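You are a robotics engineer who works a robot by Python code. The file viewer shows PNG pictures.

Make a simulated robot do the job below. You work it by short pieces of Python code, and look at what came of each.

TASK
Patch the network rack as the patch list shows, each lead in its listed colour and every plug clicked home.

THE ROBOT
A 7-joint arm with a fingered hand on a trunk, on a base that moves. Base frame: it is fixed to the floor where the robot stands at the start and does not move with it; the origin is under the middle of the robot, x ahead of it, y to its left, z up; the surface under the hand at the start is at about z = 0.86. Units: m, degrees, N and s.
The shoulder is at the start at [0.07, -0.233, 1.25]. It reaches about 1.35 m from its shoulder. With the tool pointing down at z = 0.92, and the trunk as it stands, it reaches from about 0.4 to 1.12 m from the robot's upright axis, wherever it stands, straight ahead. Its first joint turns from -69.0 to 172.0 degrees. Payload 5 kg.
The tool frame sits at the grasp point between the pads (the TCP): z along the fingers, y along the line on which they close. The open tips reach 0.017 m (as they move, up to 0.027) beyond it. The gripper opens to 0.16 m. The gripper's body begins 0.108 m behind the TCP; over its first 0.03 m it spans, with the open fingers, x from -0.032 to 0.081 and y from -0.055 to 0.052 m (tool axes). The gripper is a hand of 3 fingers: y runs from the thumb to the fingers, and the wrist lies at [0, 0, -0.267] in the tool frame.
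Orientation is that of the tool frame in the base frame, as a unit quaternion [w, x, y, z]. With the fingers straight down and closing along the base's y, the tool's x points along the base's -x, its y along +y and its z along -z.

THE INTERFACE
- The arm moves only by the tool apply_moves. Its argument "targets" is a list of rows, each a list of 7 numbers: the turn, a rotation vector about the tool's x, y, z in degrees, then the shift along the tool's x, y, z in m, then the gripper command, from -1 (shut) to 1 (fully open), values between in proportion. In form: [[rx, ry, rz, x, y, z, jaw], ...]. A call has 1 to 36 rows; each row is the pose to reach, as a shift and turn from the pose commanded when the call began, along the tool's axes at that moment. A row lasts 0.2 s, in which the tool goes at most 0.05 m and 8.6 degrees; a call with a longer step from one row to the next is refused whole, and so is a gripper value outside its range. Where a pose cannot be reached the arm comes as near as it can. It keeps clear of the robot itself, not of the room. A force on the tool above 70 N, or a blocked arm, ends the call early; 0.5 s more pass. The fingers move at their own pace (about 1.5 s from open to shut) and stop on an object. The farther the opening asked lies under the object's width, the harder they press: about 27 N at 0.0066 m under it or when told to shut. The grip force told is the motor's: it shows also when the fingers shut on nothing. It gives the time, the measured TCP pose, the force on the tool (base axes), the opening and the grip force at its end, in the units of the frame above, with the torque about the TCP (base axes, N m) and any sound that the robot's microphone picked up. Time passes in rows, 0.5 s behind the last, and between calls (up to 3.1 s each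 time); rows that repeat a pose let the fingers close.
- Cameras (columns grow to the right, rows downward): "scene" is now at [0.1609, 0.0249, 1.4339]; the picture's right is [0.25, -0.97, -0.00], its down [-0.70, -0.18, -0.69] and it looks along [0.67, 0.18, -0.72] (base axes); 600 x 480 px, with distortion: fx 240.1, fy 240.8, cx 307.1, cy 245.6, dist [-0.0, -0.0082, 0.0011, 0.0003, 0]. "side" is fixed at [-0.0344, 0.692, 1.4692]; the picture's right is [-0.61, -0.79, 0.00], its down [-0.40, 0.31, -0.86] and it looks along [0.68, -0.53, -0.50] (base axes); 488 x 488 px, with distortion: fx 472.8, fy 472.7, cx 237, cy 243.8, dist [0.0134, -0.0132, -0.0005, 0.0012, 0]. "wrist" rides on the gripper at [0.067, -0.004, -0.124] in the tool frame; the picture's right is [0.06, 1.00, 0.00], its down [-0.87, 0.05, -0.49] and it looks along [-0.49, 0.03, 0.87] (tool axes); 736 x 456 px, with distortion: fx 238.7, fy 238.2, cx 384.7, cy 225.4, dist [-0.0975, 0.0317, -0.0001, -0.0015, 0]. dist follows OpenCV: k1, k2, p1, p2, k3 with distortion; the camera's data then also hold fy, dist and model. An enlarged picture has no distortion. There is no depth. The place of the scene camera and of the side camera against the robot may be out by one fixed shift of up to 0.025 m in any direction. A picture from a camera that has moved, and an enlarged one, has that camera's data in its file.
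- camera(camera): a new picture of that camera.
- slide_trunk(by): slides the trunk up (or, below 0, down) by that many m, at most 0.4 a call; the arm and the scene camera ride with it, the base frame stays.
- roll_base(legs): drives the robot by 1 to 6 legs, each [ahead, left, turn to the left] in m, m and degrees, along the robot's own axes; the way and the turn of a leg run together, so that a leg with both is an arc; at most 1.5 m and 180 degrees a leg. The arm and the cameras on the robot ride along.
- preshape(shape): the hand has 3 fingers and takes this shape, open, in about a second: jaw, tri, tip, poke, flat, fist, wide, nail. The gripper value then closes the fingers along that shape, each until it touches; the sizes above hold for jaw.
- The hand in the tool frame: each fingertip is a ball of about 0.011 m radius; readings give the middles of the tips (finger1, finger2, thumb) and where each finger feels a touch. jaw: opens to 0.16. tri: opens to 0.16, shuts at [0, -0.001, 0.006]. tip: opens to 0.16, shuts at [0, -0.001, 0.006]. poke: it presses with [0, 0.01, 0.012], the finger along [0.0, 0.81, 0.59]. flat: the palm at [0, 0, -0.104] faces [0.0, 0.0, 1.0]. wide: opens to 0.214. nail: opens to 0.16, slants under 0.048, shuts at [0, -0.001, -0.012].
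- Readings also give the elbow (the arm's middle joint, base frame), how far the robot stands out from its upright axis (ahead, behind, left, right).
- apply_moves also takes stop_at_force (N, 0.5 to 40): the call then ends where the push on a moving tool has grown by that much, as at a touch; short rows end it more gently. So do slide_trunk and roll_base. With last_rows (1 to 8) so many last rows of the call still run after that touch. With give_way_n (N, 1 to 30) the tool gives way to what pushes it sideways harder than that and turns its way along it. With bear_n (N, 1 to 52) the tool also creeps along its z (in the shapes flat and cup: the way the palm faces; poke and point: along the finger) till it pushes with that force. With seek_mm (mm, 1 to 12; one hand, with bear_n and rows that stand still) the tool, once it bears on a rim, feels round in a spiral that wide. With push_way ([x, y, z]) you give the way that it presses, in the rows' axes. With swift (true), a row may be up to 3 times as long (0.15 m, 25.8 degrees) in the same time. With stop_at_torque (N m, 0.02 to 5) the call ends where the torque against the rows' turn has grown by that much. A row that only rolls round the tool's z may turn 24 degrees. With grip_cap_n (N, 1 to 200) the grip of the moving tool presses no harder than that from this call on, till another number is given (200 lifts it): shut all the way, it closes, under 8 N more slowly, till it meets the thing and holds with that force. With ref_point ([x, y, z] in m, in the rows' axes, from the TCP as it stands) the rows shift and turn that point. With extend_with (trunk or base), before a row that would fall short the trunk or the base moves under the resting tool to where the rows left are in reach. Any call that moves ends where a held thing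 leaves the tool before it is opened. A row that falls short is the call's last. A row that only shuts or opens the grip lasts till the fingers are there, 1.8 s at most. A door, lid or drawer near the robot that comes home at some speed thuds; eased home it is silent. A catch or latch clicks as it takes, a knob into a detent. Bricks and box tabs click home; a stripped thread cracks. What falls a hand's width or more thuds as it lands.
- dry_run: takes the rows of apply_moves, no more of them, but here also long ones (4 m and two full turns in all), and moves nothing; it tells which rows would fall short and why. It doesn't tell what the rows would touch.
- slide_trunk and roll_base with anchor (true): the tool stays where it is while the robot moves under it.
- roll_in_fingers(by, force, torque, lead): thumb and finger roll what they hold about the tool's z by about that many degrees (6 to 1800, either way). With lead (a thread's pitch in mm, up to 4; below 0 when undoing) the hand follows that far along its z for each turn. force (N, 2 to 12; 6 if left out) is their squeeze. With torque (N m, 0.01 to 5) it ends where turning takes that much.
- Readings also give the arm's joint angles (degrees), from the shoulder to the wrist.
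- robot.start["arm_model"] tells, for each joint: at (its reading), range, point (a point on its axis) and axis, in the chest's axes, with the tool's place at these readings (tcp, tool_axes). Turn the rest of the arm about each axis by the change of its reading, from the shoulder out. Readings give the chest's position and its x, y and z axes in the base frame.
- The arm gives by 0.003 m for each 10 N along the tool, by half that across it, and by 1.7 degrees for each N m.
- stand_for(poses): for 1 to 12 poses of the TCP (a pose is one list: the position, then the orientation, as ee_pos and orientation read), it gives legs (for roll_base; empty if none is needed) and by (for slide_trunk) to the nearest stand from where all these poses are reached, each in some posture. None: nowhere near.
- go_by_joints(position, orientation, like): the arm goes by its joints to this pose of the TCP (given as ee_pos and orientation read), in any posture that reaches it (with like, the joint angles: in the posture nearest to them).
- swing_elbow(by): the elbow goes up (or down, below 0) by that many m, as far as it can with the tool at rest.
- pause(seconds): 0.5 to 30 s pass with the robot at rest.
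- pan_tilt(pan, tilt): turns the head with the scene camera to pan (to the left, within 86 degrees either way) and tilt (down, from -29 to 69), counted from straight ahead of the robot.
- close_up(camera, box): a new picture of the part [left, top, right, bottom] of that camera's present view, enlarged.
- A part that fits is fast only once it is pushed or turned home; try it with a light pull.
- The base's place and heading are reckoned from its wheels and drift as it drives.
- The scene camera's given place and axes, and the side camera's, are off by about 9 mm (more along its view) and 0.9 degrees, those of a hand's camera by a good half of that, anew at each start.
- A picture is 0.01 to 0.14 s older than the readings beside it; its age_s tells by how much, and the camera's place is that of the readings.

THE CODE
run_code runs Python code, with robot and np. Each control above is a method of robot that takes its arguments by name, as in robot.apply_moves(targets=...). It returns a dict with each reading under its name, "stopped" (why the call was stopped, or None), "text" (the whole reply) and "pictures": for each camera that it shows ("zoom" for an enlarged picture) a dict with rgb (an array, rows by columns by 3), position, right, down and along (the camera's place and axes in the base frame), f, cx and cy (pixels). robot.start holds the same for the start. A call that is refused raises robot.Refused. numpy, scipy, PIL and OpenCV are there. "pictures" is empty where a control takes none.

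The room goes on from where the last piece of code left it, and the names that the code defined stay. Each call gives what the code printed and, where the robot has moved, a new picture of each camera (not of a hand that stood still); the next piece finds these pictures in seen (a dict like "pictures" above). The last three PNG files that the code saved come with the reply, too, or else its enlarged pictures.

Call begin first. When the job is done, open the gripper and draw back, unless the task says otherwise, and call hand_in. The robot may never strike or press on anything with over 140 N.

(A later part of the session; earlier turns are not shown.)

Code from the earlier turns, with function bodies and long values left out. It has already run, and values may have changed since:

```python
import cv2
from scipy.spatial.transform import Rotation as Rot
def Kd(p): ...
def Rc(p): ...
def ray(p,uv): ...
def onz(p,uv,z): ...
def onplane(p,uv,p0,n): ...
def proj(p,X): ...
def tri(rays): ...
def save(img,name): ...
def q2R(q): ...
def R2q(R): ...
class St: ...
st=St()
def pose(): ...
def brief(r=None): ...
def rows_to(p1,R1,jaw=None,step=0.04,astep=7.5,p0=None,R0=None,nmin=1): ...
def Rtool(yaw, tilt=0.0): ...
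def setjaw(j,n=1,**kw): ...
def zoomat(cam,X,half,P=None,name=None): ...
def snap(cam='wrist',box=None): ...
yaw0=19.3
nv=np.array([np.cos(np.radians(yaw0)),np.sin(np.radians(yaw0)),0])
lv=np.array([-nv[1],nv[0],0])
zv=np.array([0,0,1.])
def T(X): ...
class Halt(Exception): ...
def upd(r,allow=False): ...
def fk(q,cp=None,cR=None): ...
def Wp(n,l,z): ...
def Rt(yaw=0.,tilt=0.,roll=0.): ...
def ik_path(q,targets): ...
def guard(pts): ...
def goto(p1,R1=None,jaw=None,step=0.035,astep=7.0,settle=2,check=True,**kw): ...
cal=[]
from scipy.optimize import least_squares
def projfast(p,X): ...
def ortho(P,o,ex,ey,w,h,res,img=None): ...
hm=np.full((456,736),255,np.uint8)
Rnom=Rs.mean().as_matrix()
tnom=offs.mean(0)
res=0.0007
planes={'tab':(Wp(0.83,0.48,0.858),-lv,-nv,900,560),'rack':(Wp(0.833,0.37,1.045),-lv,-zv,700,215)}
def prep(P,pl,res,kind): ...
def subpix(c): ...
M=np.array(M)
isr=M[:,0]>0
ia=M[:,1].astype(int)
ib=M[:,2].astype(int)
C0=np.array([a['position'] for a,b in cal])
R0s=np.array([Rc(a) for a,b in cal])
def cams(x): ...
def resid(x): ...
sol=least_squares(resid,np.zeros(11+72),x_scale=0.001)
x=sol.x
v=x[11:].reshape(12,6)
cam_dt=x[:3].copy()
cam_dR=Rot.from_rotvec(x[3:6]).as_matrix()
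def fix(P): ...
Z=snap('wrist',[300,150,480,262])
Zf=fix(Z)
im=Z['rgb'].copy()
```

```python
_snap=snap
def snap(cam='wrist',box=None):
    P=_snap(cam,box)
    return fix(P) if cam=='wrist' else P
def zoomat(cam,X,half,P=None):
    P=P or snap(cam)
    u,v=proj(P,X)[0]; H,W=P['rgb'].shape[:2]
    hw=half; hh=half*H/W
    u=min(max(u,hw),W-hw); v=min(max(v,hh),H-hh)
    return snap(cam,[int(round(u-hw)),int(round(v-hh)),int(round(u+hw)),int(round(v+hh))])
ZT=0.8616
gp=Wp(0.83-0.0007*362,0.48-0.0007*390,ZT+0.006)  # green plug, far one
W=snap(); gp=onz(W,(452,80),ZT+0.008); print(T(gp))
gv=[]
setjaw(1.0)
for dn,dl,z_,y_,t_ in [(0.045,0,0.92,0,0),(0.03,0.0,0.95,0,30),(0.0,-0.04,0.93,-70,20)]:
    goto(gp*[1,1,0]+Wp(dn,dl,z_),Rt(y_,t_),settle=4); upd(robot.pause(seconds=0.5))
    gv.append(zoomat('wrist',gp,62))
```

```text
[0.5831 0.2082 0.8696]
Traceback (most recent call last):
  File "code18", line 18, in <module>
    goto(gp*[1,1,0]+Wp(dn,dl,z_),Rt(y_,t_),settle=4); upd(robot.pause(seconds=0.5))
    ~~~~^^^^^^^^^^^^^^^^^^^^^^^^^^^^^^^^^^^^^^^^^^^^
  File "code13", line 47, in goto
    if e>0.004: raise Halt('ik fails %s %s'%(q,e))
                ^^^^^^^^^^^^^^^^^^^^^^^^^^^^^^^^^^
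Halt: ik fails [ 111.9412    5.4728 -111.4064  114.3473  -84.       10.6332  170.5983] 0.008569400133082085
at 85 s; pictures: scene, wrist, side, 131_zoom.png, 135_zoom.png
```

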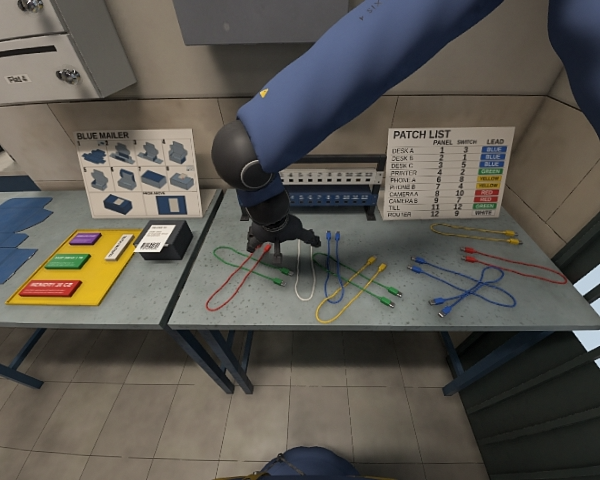

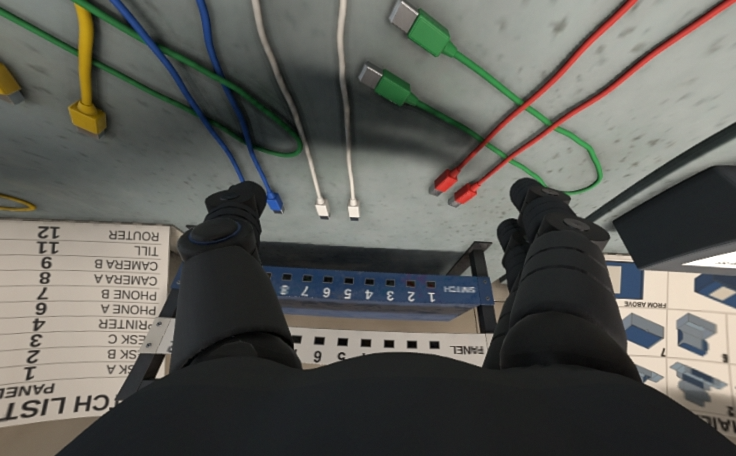

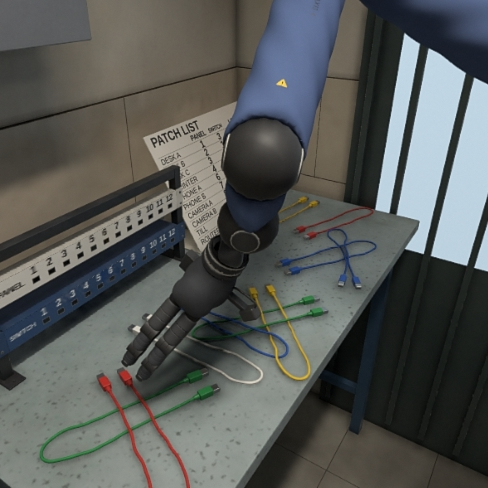

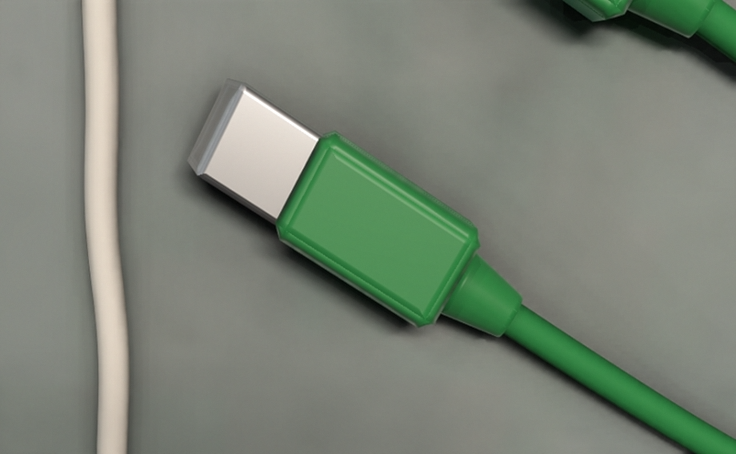

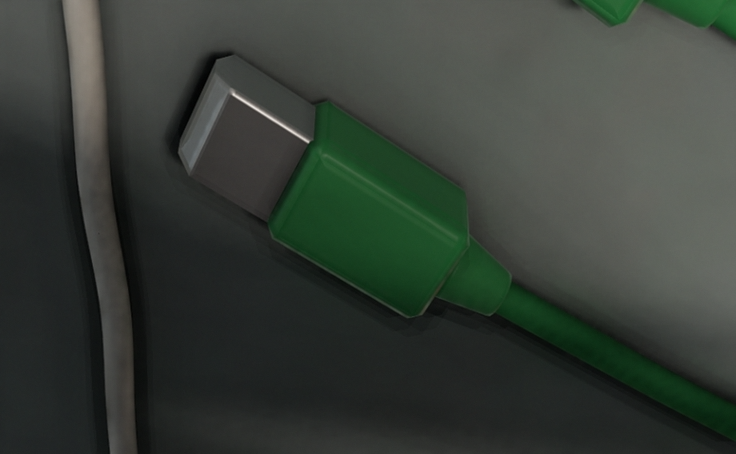

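```python
pp={}
for n,u,v in [('noseTR',(245,89),(232,94)),('noseTL',(204,172),(190,175)),('noseBaseR',(317,137),(309,142)),('noseBaseL',(277,221),(267,222)),('bodyFR',(331,151),(322,160)),('bodyRR',(467,237),(457,245)),('bodyRL',(426,315),(416,314)),('bodyFL',(288,232),(278,236)),('bootend',(511,319),(501,296))]:
    X,e=tri([ray(gv[0],u),ray(gv[1],v)]);pp[n]=X;print(n,T(X)*1000,e[0]*1000)
d=lambda a,b:round(np.linalg.norm(pp[a]-pp[b])*1000,2)
print(d('noseTR','noseTL'),d('noseTR','noseBaseR'),d('bodyFR','bodyRR'),d('bodyRR','bodyRL'))
PL=dict(bw=0.014,bh=0.012,bl=0.022,nw=0.0117,nh=0.008,nl=0.012,boot=0.009)
def plug_boxes():
    def box(x0,x1,w,h): return np.array([[x,y,z] for x in(x0,x1) for y in(-w/2,w/2) for z in(-h/2,h/2)])
    return [box(-PL['bl'],0,PL['bw'],PL['bh']),box(0,PL['nl'],PL['nw'],PL['nh'])]
EDG=[(0,1),(0,2),(1,3),(2,3),(4,5),(4,6),(5,7),(6,7),(0,4),(1,5),(2,6),(3,7)]
def drawplug(P,o,R,im=None,col=(255,255,0)):
    im=P['rgb'].copy() if im is None else im
    for b in plug_boxes():
        u=proj(P,o+b@R.T)
        for i,j in EDG: cv2.line(im,tuple((u[i]*16).astype(int)),tuple((u[j]*16).astype(int)),col,1,cv2.LINE_AA,4)
    u=proj(P,o+np.array([[-PL['bl'],0,0],[-PL['bl']-PL['boot'],0,0]])@R.T)
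    cv2.line(im,tuple((u[0]*16).astype(int)),tuple((u[1]*16).astype(int)),col,1,cv2.LINE_AA,4)
    return im
ax=(pp['bodyFR']+pp['bodyFL']-pp['bodyRR']-pp['bodyRL'])*[1,1,0];ax/=np.linalg.norm(ax)
Rp=np.array([ax,np.cross(zv,ax),zv]).T
o=(pp['noseBaseR']+pp['noseBaseL'])/2;o[2]-=0.004
print(T(o))
save(np.vstack([drawplug(g,o,Rp) for g in gv]),'fit.png')
```

```text
noseTR [568.0508 191.5615 867.8995] 0.675875747233406
noseTL [577.4737 186.4389 868.5008] 0.9244513402625906
noseBaseR [572.748  200.8886 868.0983] 0.45282343291064936
noseBaseL [582.5482 196.0723 868.7426] 0.6820120460281902
bodyFR [574.1334 202.6659 869.3269] 0.5028307472608141
bodyRR [582.7848 220.6761 870.5883] 0.3430979857877163
bodyRL [592.4175 216.3754 870.7924] 0.3075273953994136
bodyFL [583.6382 197.5703 869.8584] 0.6666645436766413
bootend [593.3192 228.5524 863.7065] 0.28860391487127646
10.74 10.45 20.02 10.55
[0.5776 0.1985 0.8644]
at 85 s; pictures: fit.png
```

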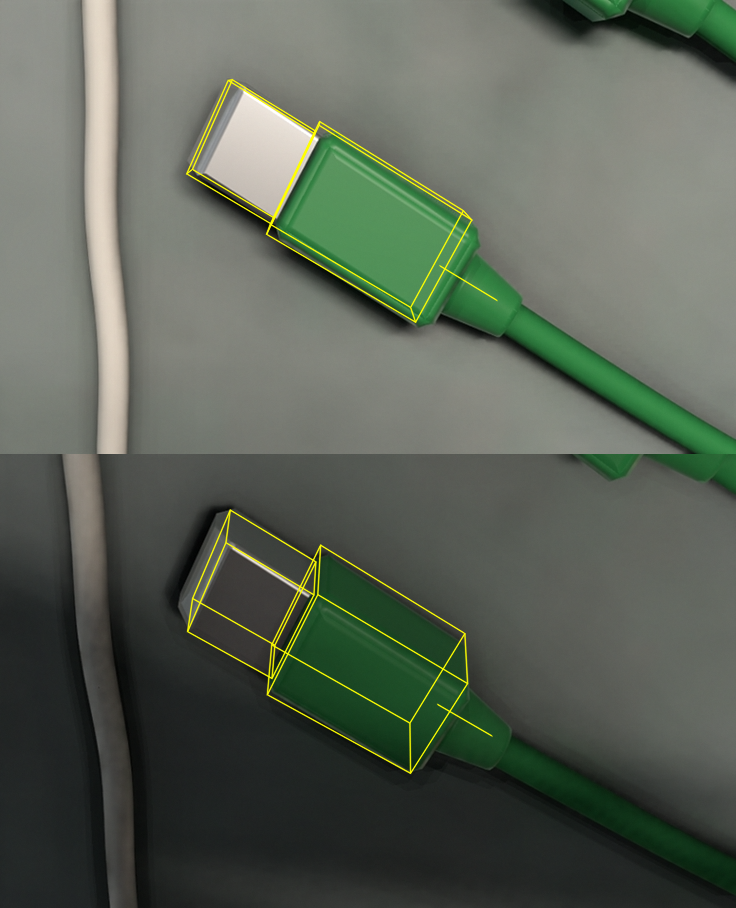

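```python
def rel(dw,jaw=None,n=1,settle=0,rot=(0,0,0),allow=False,**kw):
    p,R=pose(); d=R.T@np.array(dw,float); rv=R.T@np.array(rot,float); jaw=st.jaw if jaw is None else jaw; st.jaw=jaw
    fr=[i/n for i in range(1,n+1)]+[1.]*settle
    return upd(robot.apply_moves(targets=[[*map(float,rv*f),*map(float,d*f),float(jaw)] for f in fr],**kw),allow=allow or 'stop_at_force' in kw)
def jv(gap): return gap/0.08-1
goto(Wp(0.72,-0.04,0.93),Rt(0,0)); setjaw(jv(0.026))
goto(Wp(0.72,-0.04,0.885),settle=3); print(T(st.r['ee_pos']),st.r['fingertips'])
r=rel([0,0,-0.02],n=20,stop_at_force=2); print(r['text'])
rel([0,0,0.03],n=2,settle=2)
upd(robot.preshape(shape='nail')); setjaw(jv(0.026))
goto(Wp(0.72,-0.04,0.875),settle=3); print(T(st.r['ee_pos']),st.r['fingertips'])
r=rel([0,0,-0.025],n=25,stop_at_force=2); print(r['text'])
p,R=pose(); zoomat('side',p,41); zoomat('wrist',p,100)
```

```text
[ 0.7189 -0.0405  0.8831] [[0.0145, 0.0234, 0.0058], [-0.0146, 0.0238, 0.007], [0.0001, -0.0248, 0.0053]]
STOPPED: stopped in row 9: the force on the tool changed by as much as was asked; the commanded pose now lies on the row's line, as far along as the tool got
clock: 94.5
ee_pos: [0.6941, 0.1991, 0.8793]
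orientation: [0.004, -0.17, 0.985, -0.003]
force: [0.2, 0.0, 1.4]
moment: [0.0, 0.0, -0.01]
finger_gap: 0.0245
gripper_force: 0.0
shape: jaw
fingertips: [[0.0145, 0.0234, 0.0058], [-0.0149, 0.0232, 0.0059], [0.0001, -0.0248, 0.0053]]
touch: [[0.0208, 0.0215, 0.0192], -, -]
joint angles: [113.8, 32.3, -126.4, 107.2, -62.6, 11.6, 71.5]
elbow: [0.5925, -0.1729, 1.4288]
joints allow a turn about the tool's z of: [100.0, -250.0]
trunk travel left (down, up): [-0.639, 0.301]
robot x, y, heading: [-0.074, 0.1298, 19.7]
stands out: [0.802, 0.28, 0.28, 0.608]
chest position: [-0.0697, 0.1241, 1.2497]
chest axes: [[0.9418, 0.3361, -0.0048], [-0.3361, 0.9418, 0.0036], [0.0057, -0.0018, 1.0]]
head pan, tilt: [0.1, 46.0]
stops so far: 1
stopped in row 9: the force on the tool changed by as much as was asked; the commanded pose now lies on the row's line, as far along as the tool got
[ 0.7192 -0.0399  0.8738] [[0.0149, 0.0237, -0.0109], [-0.0151, 0.0228, -0.0116], [0.0001, -0.0253, -0.0134]]
STOPPED: stopped in row 20: the force on the tool changed by as much as was asked; the commanded pose now lies on the row's line, as far along as the tool got
clock: 105.6
ee_pos: [0.6932, 0.2017, 0.8595]
orientation: [0.004, -0.17, 0.985, -0.003]
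force: [0.9, -0.1, 1.1]
moment: [-0.02, 0.01, 0.0]
finger_gap: 0.0259
gripper_force: 0.1
shape: nail
fingertips: [[0.0149, 0.0237, -0.0109], [-0.0151, 0.0228, -0.0116], [0.0001, -0.0253, -0.0134]]
touch: [[0.0215, 0.0167, -0.0007], -, -]
joint angles: [111.9, 32.1, -126.4, 106.6, -62.1, 10.2, 71.3]
elbow: [0.5971, -0.1711, 1.4143]
joints allow a turn about the tool's z of: [100.0, -250.0]
trunk travel left (down, up): [-0.64, 0.3]
robot x, y, heading: [-0.074, 0.1298, 19.7]
stands out: [0.802, 0.28, 0.28, 0.607]
chest position: [-0.0696, 0.1242, 1.2502]
chest axes: [[0.9418, 0.3361, -0.0048], [-0.3361, 0.9418, 0.0036], [0.0057, -0.0017, 1.0]]
head pan, tilt: [0.1, 46.0]
stops so far: 1
stopped in row 20: the force on the tool changed by as much as was asked; the commanded pose now lies on the row's line, as far along as the tool got
at 106 s; pictures: scene, wrist, side, 147_zoom.png, 149_zoom.png
```

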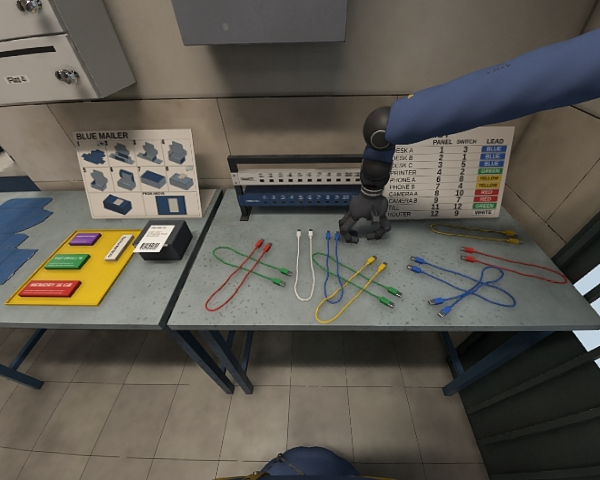

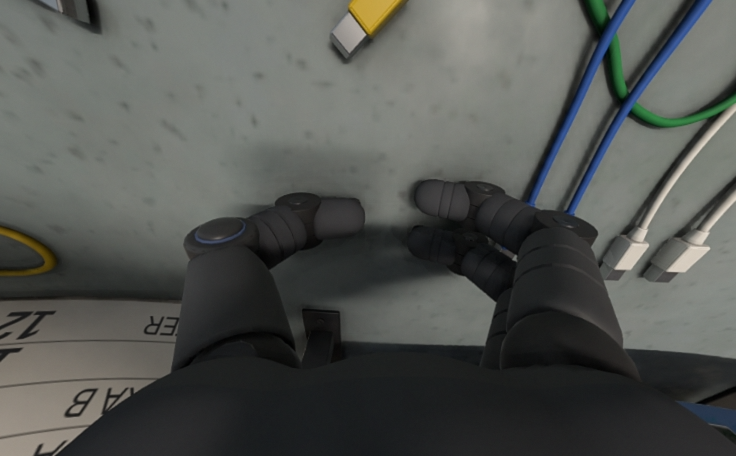

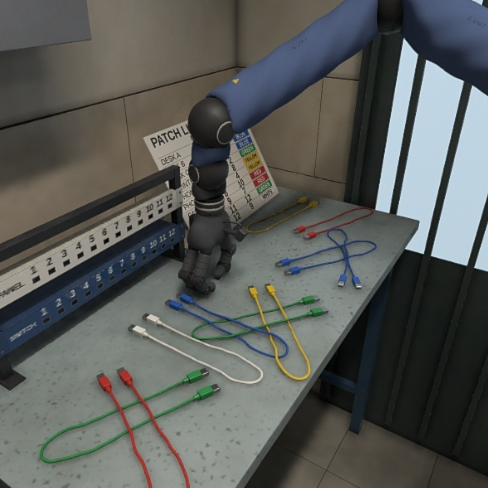

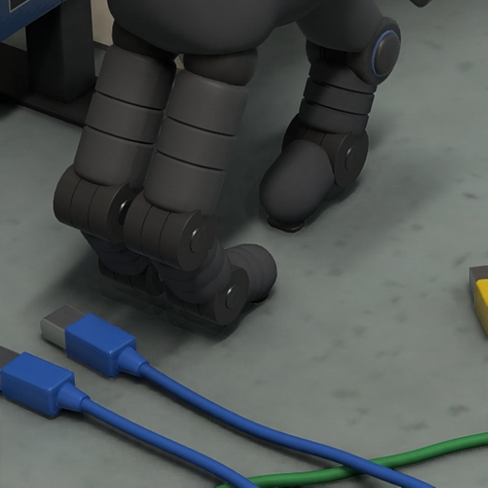

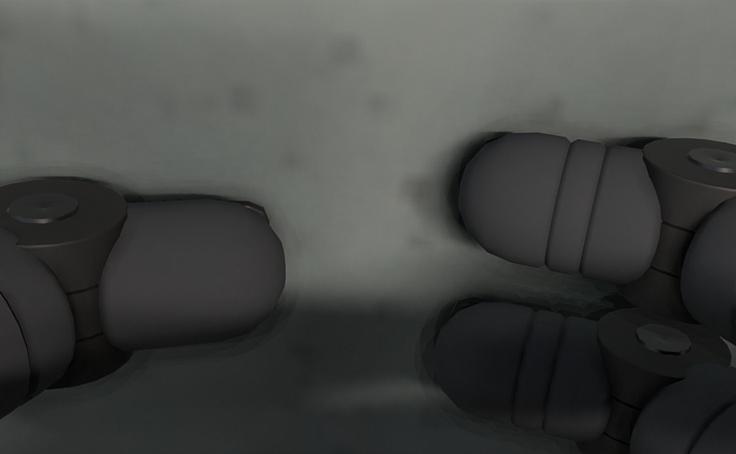

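```python
rel([0,0,0.06],n=3,settle=2); upd(robot.preshape(shape='jaw')); st.jaw=1.0
ZT=0.860
from scipy.ndimage import map_coordinates
PL=dict(bw=0.014,bh=0.012,bl=0.0225,nw=0.0117,nh=0.008,nl=0.012,boot=0.009,c=0.0012,r0=0.0042,r1=0.0029,nc=0.0012)
def plug_parts(D=None):
    D=D or PL;c=D['c'];a,b,h=D['bl']/2,D['bw']/2,D['bh']/2;V=[]
    for sx in(-1,1):
        for sy in(-1,1):
            for sz in(-1,1):
                for k in [(0,1,1),(1,0,1),(1,1,0),(.3,.3,1),(.3,1,.3),(1,.3,.3)]:
                    V.append([-a+sx*(a-c*k[0]),sy*(b-c*k[1]),sz*(h-c*k[2])])
    N=[[x,sy*(D['nw']/2-e),sz*(D['nh']/2-e)] for x,e in[(-0.001,0),(D['nl']-D['nc'],0),(D['nl'],D['nc']*0.8)] for sy in(-1,1) for sz in(-1,1)]
    Bt=[[x,r*np.cos(t),r*np.sin(t)] for x,r in[(-D['bl'],D['r0']),(-D['bl']-D['boot'],D['r1'])] for t in np.arange(16)*np.pi/8]
    return [np.array(V),np.array(N),np.array(Bt)]
def plug_samples(P,o,R,D=None,occ=None,sp=5):
    parts=plug_parts(D);U=[projfast(P,o+v@R.T) for v in parts]
    hs=[cv2.convexHull(u.astype(np.float32),returnPoints=False)[:,0] for u in U]
    polys=[U[k][hs[k]].astype(np.float32) for k in range(3)];out=[]
    for k in range(3):
        cen=polys[k].mean(0)
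        for i,j in zip(hs[k],np.roll(hs[k],-1)):
            e=U[k][j]-U[k][i];L=np.linalg.norm(e)
            if L<3: continue
            nrm=np.array([e[1],-e[0]])/L
            if nrm@(U[k][i]-cen)<0: nrm=-nrm
            m=max(1,int(L/sp))
            for f in (np.arange(m)+0.5)/m:
                u=U[k][i]+f*e
                if k>0 and cv2.pointPolygonTest(polys[0],(float(u[0]),float(u[1])),True)>-3: continue
                if k==0 and cv2.pointPolygonTest(polys[2],(float(u[0]),float(u[1])),True)>-2: continue
                if k==2 and abs(parts[2][i][0]-parts[2][j][0])<1e-6: continue
                if occ is not None and occ(u): continue
                out.append((k,i,j,f,*nrm,*u))
    return np.array(out)
def featim(P):
    if 'feat' not in P:
        f=np.log(P['rgb'].astype(np.float32)+10);f=cv2.GaussianBlur(f,(0,0),0.9);m=f.mean(2,keepdims=True)
        P['feat']=(f-m)*2.5+m*0.8
    return P['feat']
def edge_search(P,u,nrm,w):
    F=featim(P);t=np.arange(-w,w+0.01,0.5);pts=u[:,None,:]+t[None,:,None]*nrm[:,None,:];tg=np.c_[-nrm[:,1],nrm[:,0]]
    prof=np.mean([np.stack([map_coordinates(F[...,c],[pts[...,1]+k*tg[:,1:2],pts[...,0]+k*tg[:,0:1]],order=1,mode='nearest') for c in range(3)],-1) for k in(-1.5,0,1.5)],0)
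    g=np.linalg.norm(prof[:,4:]-prof[:,:-4],axis=2);tt=t[2:-2]
    i=np.argmax(g*np.exp(-0.5*(tt/(0.8*w))**2),1);k=np.arange(len(u));i=np.clip(i,1,len(tt)-2)
    den=g[k,i-1]-2*g[k,i]+g[k,i+1];d=np.clip(np.where(den<-1e-6,0.5*(g[k,i-1]-g[k,i+1])/np.minimum(den,-1e-6),0),-1,1)
    return tt[i]+0.5*d,g[k,i]
def fit_plug(Ps,mk,x0,sig,ws=(16,10,6,4,3),occs=None):
    # mk(x,view)->(o,R,D); sig: prior sigmas
    x=np.array(x0,float);x0=x.copy();sig=np.array(sig,float)
    for w in ws:
        obs=[]
        for vi,P in enumerate(Ps):
            o,R,D=mk(x,vi);S=plug_samples(P,o,R,D,occs[vi] if occs else None)
            H,W_=P['rgb'].shape[:2];S=S[(S[:,6]>3)&(S[:,6]<W_-3)&(S[:,7]>3)&(S[:,7]<H-3)]
            t,g=edge_search(P,S[:,6:8],S[:,4:6],w);obs.append((S,S[:,6:8]+t[:,None]*S[:,4:6],np.clip(g/0.25,0,1)))
        def res(y):
            xx=x0+y*sig;rr=[]
            for vi,P in enumerate(Ps):
                o,R,D=mk(xx,vi);parts=plug_parts(D);V=np.vstack(parts);of=np.array([0,len(parts[0]),len(parts[0])+len(parts[1])])
                S,tg,wt=obs[vi];U=projfast(P,o+V@R.T);k=of[S[:,0].astype(int)]
                u=U[k+S[:,1].astype(int)]*(1-S[:,3:4])+U[k+S[:,2].astype(int)]*S[:,3:4]
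                e=((u-tg)*S[:,4:6]).sum(1);c=max(0.8,w/4)
                rr.append(wt*np.sign(e)*np.sqrt(c*c*np.log1p((e/c)**2))/1.5)
            return np.r_[np.concatenate(rr),y]
        s=least_squares(res,(x-x0)/sig,max_nfev=15,diff_step=None);x=x0+s.x*sig
    r=s.fun[:-len(x)]*1.5
    return x,float(np.sqrt(np.mean(r**2))),np.sqrt(np.diag(np.linalg.inv(s.jac.T@s.jac)))*sig
def drawplug(P,o,R,im=None,col=(255,0,255),D=None):
    im=P['rgb'].copy() if im is None else im
    for v in plug_parts(D):
        u=projfast(P,o+v@R.T);h=cv2.convexHull(u.astype(np.float32))
        cv2.polylines(im,[(h*16).astype(np.int32)],True,col,1,cv2.LINE_AA,4)
    return im
def Rz(a): return Rot.from_euler('z',a,degrees=True).as_matrix()
keys=list(PL)
def mk(x,vi):
    D={k:x[8+i] for i,k in enumerate(keys)}
    return o+x[:3]+(x[5:8] if vi else 0),Rp@Rot.from_euler('zy',x[3:5],degrees=True).as_matrix(),D
xx,rms,sd=fit_plug(gv,mk,np.r_[0,0,0.0015,0,0,0,0,0,[PL[k] for k in keys]],[.003,.003,.0005,5,2,.001,.001,.0005]+[0.001]*7+[0.0003]*4)
print(rms,xx[:8],{k:round(xx[8+i]*1000,2) for i,k in enumerate(keys)},sd*1000)
save(np.vstack([drawplug(g,*mk(xx,i)[:2],D=mk(xx,i)[2]) for i,g in enumerate(gv)]),'fit.png')
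```

```text
0.4299072817560779 [ 0.0001  0.0006  0.0015 -1.6413  0.6659 -0.001  -0.0013  0.0002] {'bw': np.float64(13.3), 'bh': np.float64(13.24), 'bl': np.float64(23.56), 'nw': np.float64(10.94), 'nh': np.float64(9.59), 'nl': np.float64(13.01), 'boot': np.float64(9.12), 'c': np.float64(1.41), 'r0': np.float64(4.43), 'r1': np.float64(2.97), 'nc': np.float64(1.4)} [  0.0417   0.0514   0.4862 115.0189 312.3819   0.2785   0.1049   0.4235   0.0699   0.3396   0.1597   0.0796   0.2483   0.0892   0.886    0.1733   0.1055
   0.1556   0.1393]
at 108 s; pictures: scene, wrist, side, fit.png
```

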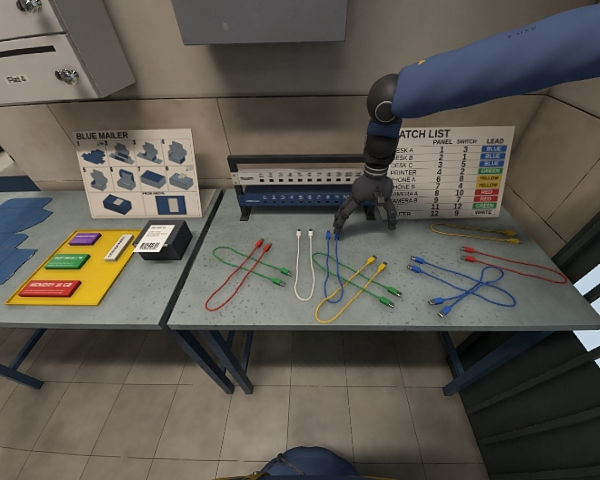

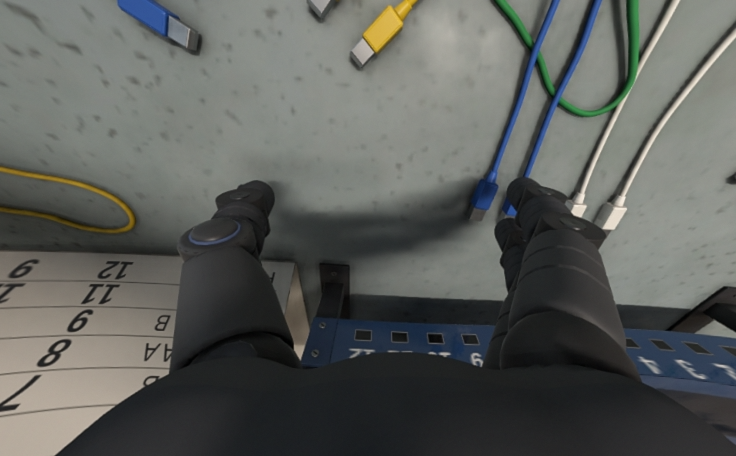

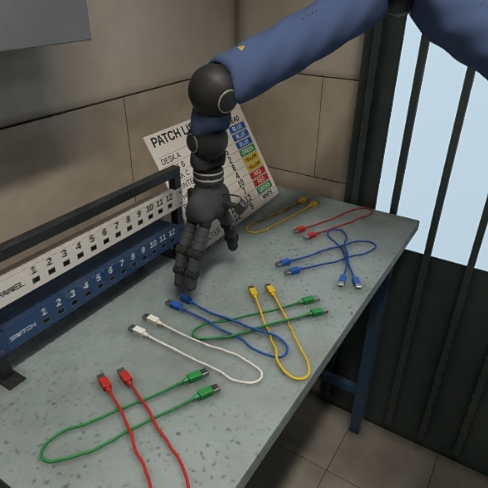

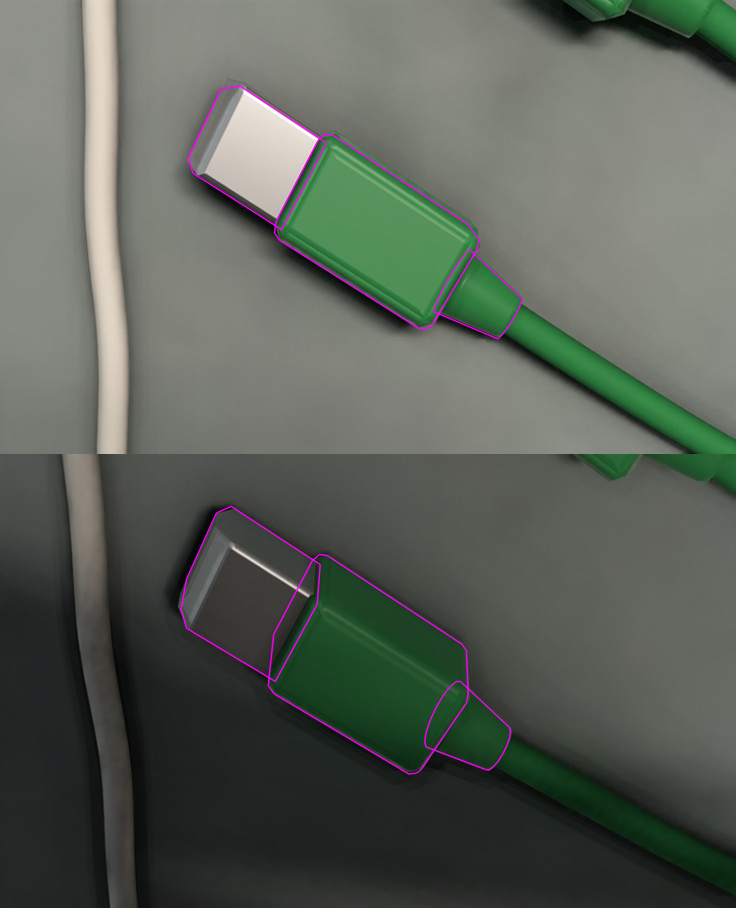

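```python
PL.update(bw=0.0137,bh=0.0123,bl=0.0235,nw=0.0113,nh=0.0086,nl=0.013,boot=0.009,c=0.0014,r0=0.0044,r1=0.00295,nc=0.0014)
def Rplug(yaw,pitch=0,roll=0): return Rot.from_euler('ZYX',[yaw0+yaw,-pitch,roll],degrees=True).as_matrix()
def fit_table(Z,o0,yaw,ws=(30,18,10,6,4,3)):
    def mk(x,vi): return np.array([x[0],x[1],ZT+PL['bh']/2]),Rplug(x[2]),None
    x,rms,sd=fit_plug([Z],mk,[o0[0],o0[1],yaw],[.004,.004,8],ws)
    o,R,_=mk(x,0);print('plug on table',T(o),'yaw %.1f rms %.2f'%(x[2],rms));return o,x[2]
o0=Wp(0.83-0.0007*120,0.48-0.0007*440,ZT+0.006)
goto(o0*[1,1,0]+Wp(-0.02,0,0.93),Rt(8,0),jaw=jv(0.06),settle=4);upd(robot.pause(seconds=1))
Z=zoomat('wrist',o0-0.005*nv,62)
o,yw=fit_table(Z,o0,0)
save(drawplug(Z,o,Rplug(yw),drawplug(Z,o0,Rplug(0),col=(0,0,255))),'fit.png')
```

```text
plug on table [0.7511 0.1732 0.8661] yaw 0.7 rms 0.56
at 111 s; pictures: scene, wrist, side, fit.png
```

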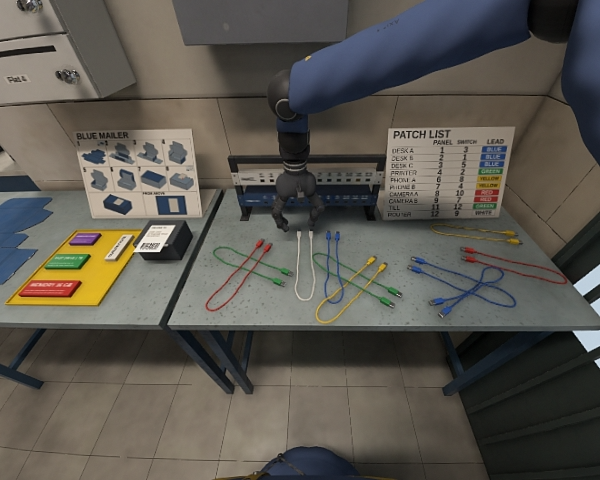

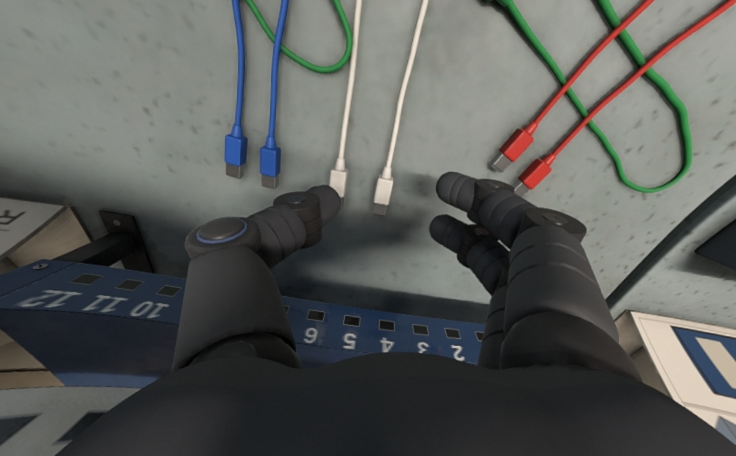

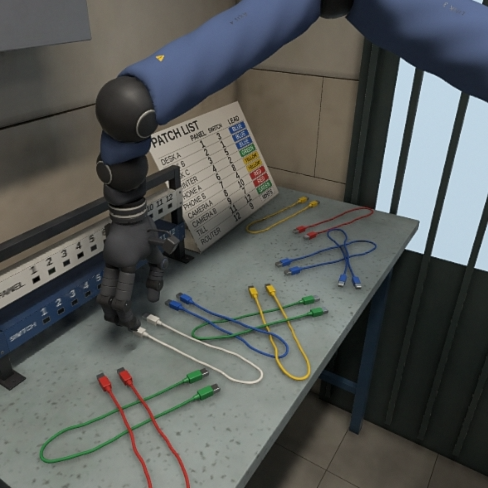

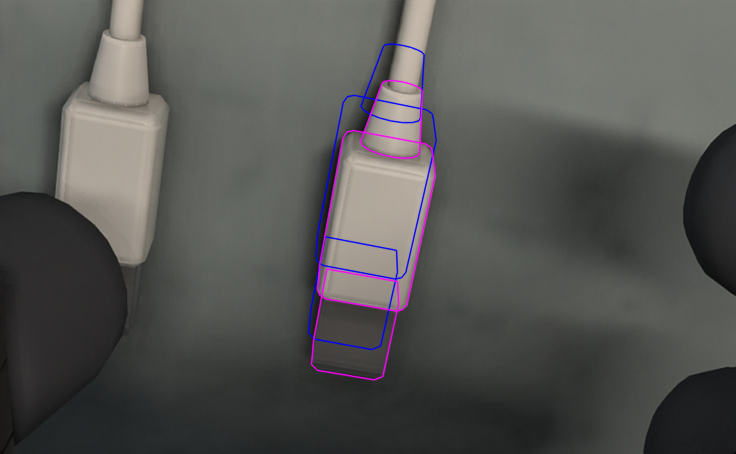

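```python
def tipocc(P,extra=0.0015):
    # image mask of the fingertips and last links
    m=np.zeros(P['rgb'].shape[:2],np.uint8)
    for k,t in enumerate(st.r['fingertips']):
        t=np.array(t);sg=1 if k<2 else -1
        for f in np.linspace(0,0.04,12):
            X=P['tp']+P['tR']@(t+f*np.array([0,0.7*sg,-0.7]));u=proj(P,X)[0];d=(X-P['position'])@P['along']
            cv2.circle(m,(int(u[0]),int(u[1])),int(P['f']*(0.011+extra+(0.001 if k==2 else 0))/d),255,-1)
    H,W_=m.shape
    return lambda u: not(0<=u[0]<W_ and 0<=u[1]<H) or m[int(u[1]),int(u[0])]>0
def fit_table(Z,o0,yaw,ws=(30,18,10,6,4,3)):
    def mk(x,vi): return np.array([x[0],x[1],ZT+PL['bh']/2]),Rplug(x[2]),None
    x,rms,sd=fit_plug([Z],mk,[o0[0],o0[1],yaw],[.004,.004,8],ws,[tipocc(Z)])
    o,R,_=mk(x,0);print('plug on table',T(o),'yaw %.1f rms %.2f'%(x[2],rms));return o,x[2]
def touch(): 
    return [l for l in st.r['text'].split('\n') if l.startswith('touch')]
psi=8;sT=-0.0315
tg=o+Rplug(yw)@[sT,0.0007,0];tg[2]=0.884
goto(tg+[0,0,0.02],Rt(yw+psi),jaw=jv(0.026),settle=8);goto(tg,Rt(yw+psi),settle=4);upd(robot.pause(seconds=1))
Z=zoomat('wrist',o-0.012*nv,62);o,yw=fit_table(Z,o,yw,(14,8,5,3))
tg=o+Rplug(yw)@[sT,0.0007,0];tg[2]=Z['tp'][2];print('corr',T(tg-Z['tp'])*1000)
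rel(tg-Z['tp'],settle=2)
rel([0,0,-0.008],n=16,stop_at_force=1.5);print(T(st.r['ee_pos']),touch())
setjaw(jv(0.003),grip_cap_n=12);brief();print(st.r['fingertips'],touch())
Z2=zoomat('wrist',o-0.012*nv,62)
save(np.vstack([drawplug(Z,o,Rplug(yw)),drawplug(Z2,o,Rplug(yw))]),'fit.png')
```

```text
plug on table [0.7508 0.1726 0.8661] yaw 0.5 rms 0.78
corr [ 0.211  -0.2079  0.    ]
STOPPED: stopped in row 10: the force on the tool changed by as much as was asked; the commanded pose now lies on the row's line, as far along as the tool got
[0.7186 0.1732 0.878 ] ['touch: [-, -, [0.0003, -0.0287, 0.0164]]']
{'clock': 119.3, 'ee_pos': [0.6211, 0.4009, 0.8782], 'force': [0.3, 0.4, 0.9], 'moment': [0.0, -0.02, -0.01], 'finger_gap': 0.0119, 'gripper_force': 0.0, 'joint angles': [109.7, 13.8, -119.6, 99.8, -63.1, 14.3, 76.2]} ['touch: [-, -, [0.0003, -0.0189, 0.0182]]']
[[0.0155, 0.0156, 0.0067], [-0.0147, 0.0173, 0.0066], [0.0001, -0.0169, 0.0056]] ['touch: [-, -, [0.0003, -0.0189, 0.0182]]']
at 119 s; pictures: scene, wrist, side, fit.png
```

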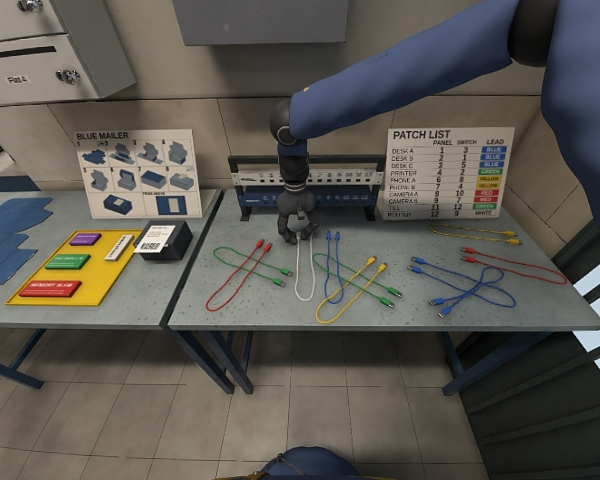

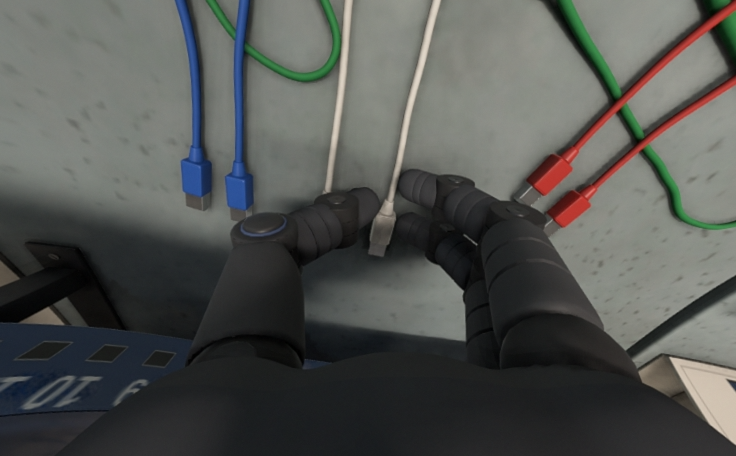

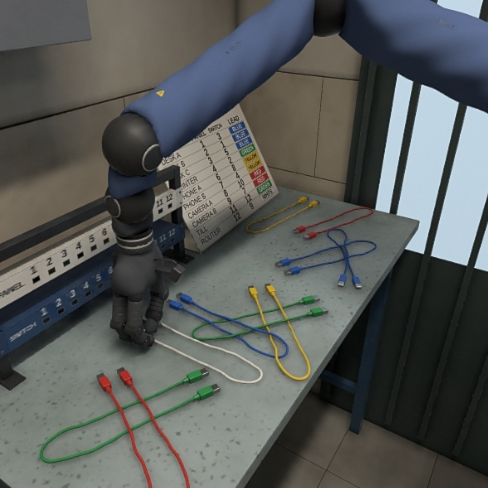

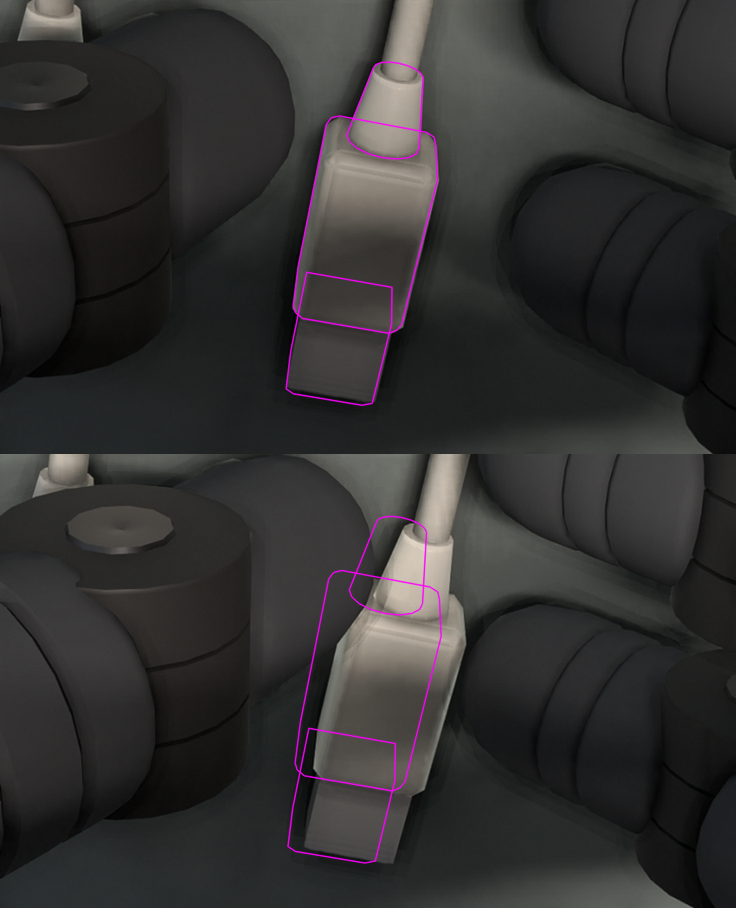

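```python
for i in range(2):
    upd(robot.pause(seconds=1));brief();print(st.r['fingertips'],touch())
Z2=zoomat('wrist',o-0.012*nv,62)
z=zoomat('side',o,41)
```

```text
{'clock': 120.4, 'ee_pos': [0.621, 0.4011, 0.8777], 'force': [-0.8, 0.8, 0.3], 'moment': [0.03, -0.01, -0.03], 'finger_gap': 0.0031, 'gripper_force': 8.3, 'joint angles': [109.6, 13.8, -119.6, 99.8, -63.0, 14.3, 76.2]} ['touch: [-, [-0.0172, 0.0066, 0.007], [-0.006, -0.0059, 0.008]]']
[[0.0145, 0.0042, 0.0051], [-0.0149, 0.0147, 0.0061], [-0.0002, -0.0125, 0.0033]] ['touch: [-, [-0.0172, 0.0066, 0.007], [-0.006, -0.0059, 0.008]]']
{'clock': 121.5, 'ee_pos': [0.6209, 0.4011, 0.8782], 'force': [-0.4, -0.2, 0.9], 'moment': [-0.01, 0.06, 0.0], 'finger_gap': 0.0008, 'gripper_force': 5.3, 'joint angles': [109.7, 13.9, -119.6, 99.8, -63.0, 14.4, 76.2]} ['touch: [-, [-0.0148, 0.0067, 0.0063], [-0.0069, -0.0065, 0.008]]']
[[0.0148, 0.0036, 0.005], [-0.0149, 0.0147, 0.0061], [0.0, -0.012, 0.0046]] ['touch: [-, [-0.0148, 0.0067, 0.0063], [-0.0069, -0.0065, 0.008]]']
at 121 s; pictures: scene, wrist, side, 173_zoom.png, 175_zoom.png
```

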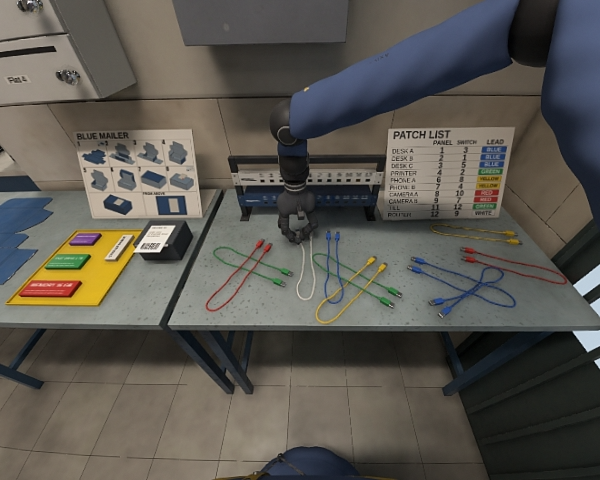

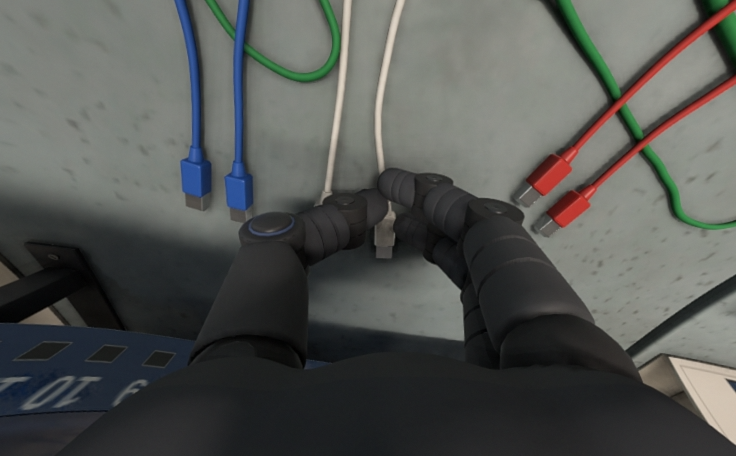

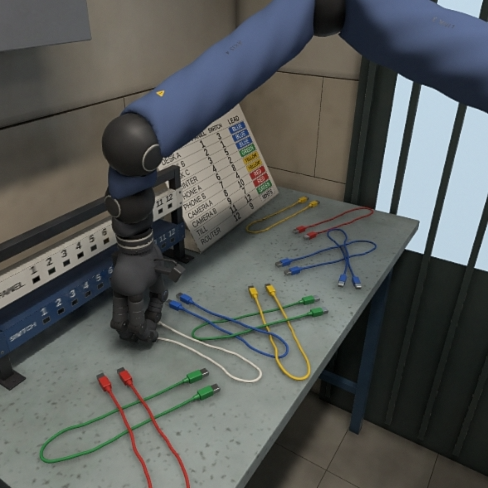

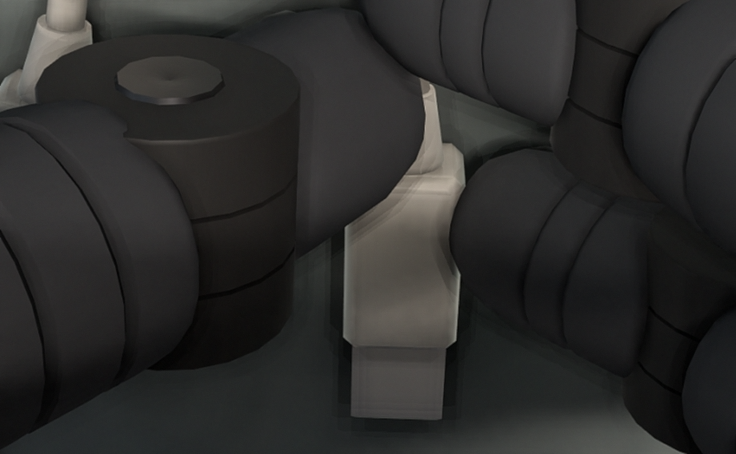

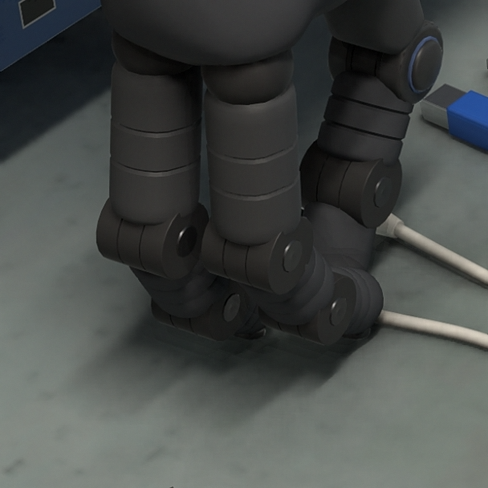

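```python
rel([0,0,0.06],n=10,settle=3);upd(robot.pause(seconds=1));brief();print(st.r['fingertips'],touch())
p,R=pose()
Z3=zoomat('wrist',p+R@[-0.025,0,0.012],62)
z=zoomat('side',p,41);z=zoomat('scene',p,50)
```

```text
{'clock': 125.1, 'ee_pos': [0.6232, 0.4006, 0.9392], 'force': [-0.3, 0.9, -0.2], 'moment': [0.0, 0.01, -0.02], 'finger_gap': 0.0, 'gripper_force': 12.1, 'joint angles': [113.7, 14.7, -117.6, 100.5, -65.4, 18.4, 76.0]} []
[[0.0148, 0.0036, 0.005], [-0.0156, 0.0073, 0.0037], [0.0002, -0.006, 0.0018]] []
at 125 s; pictures: scene, wrist, side, 180_zoom.png, 182_zoom.png, 184_zoom.png
```

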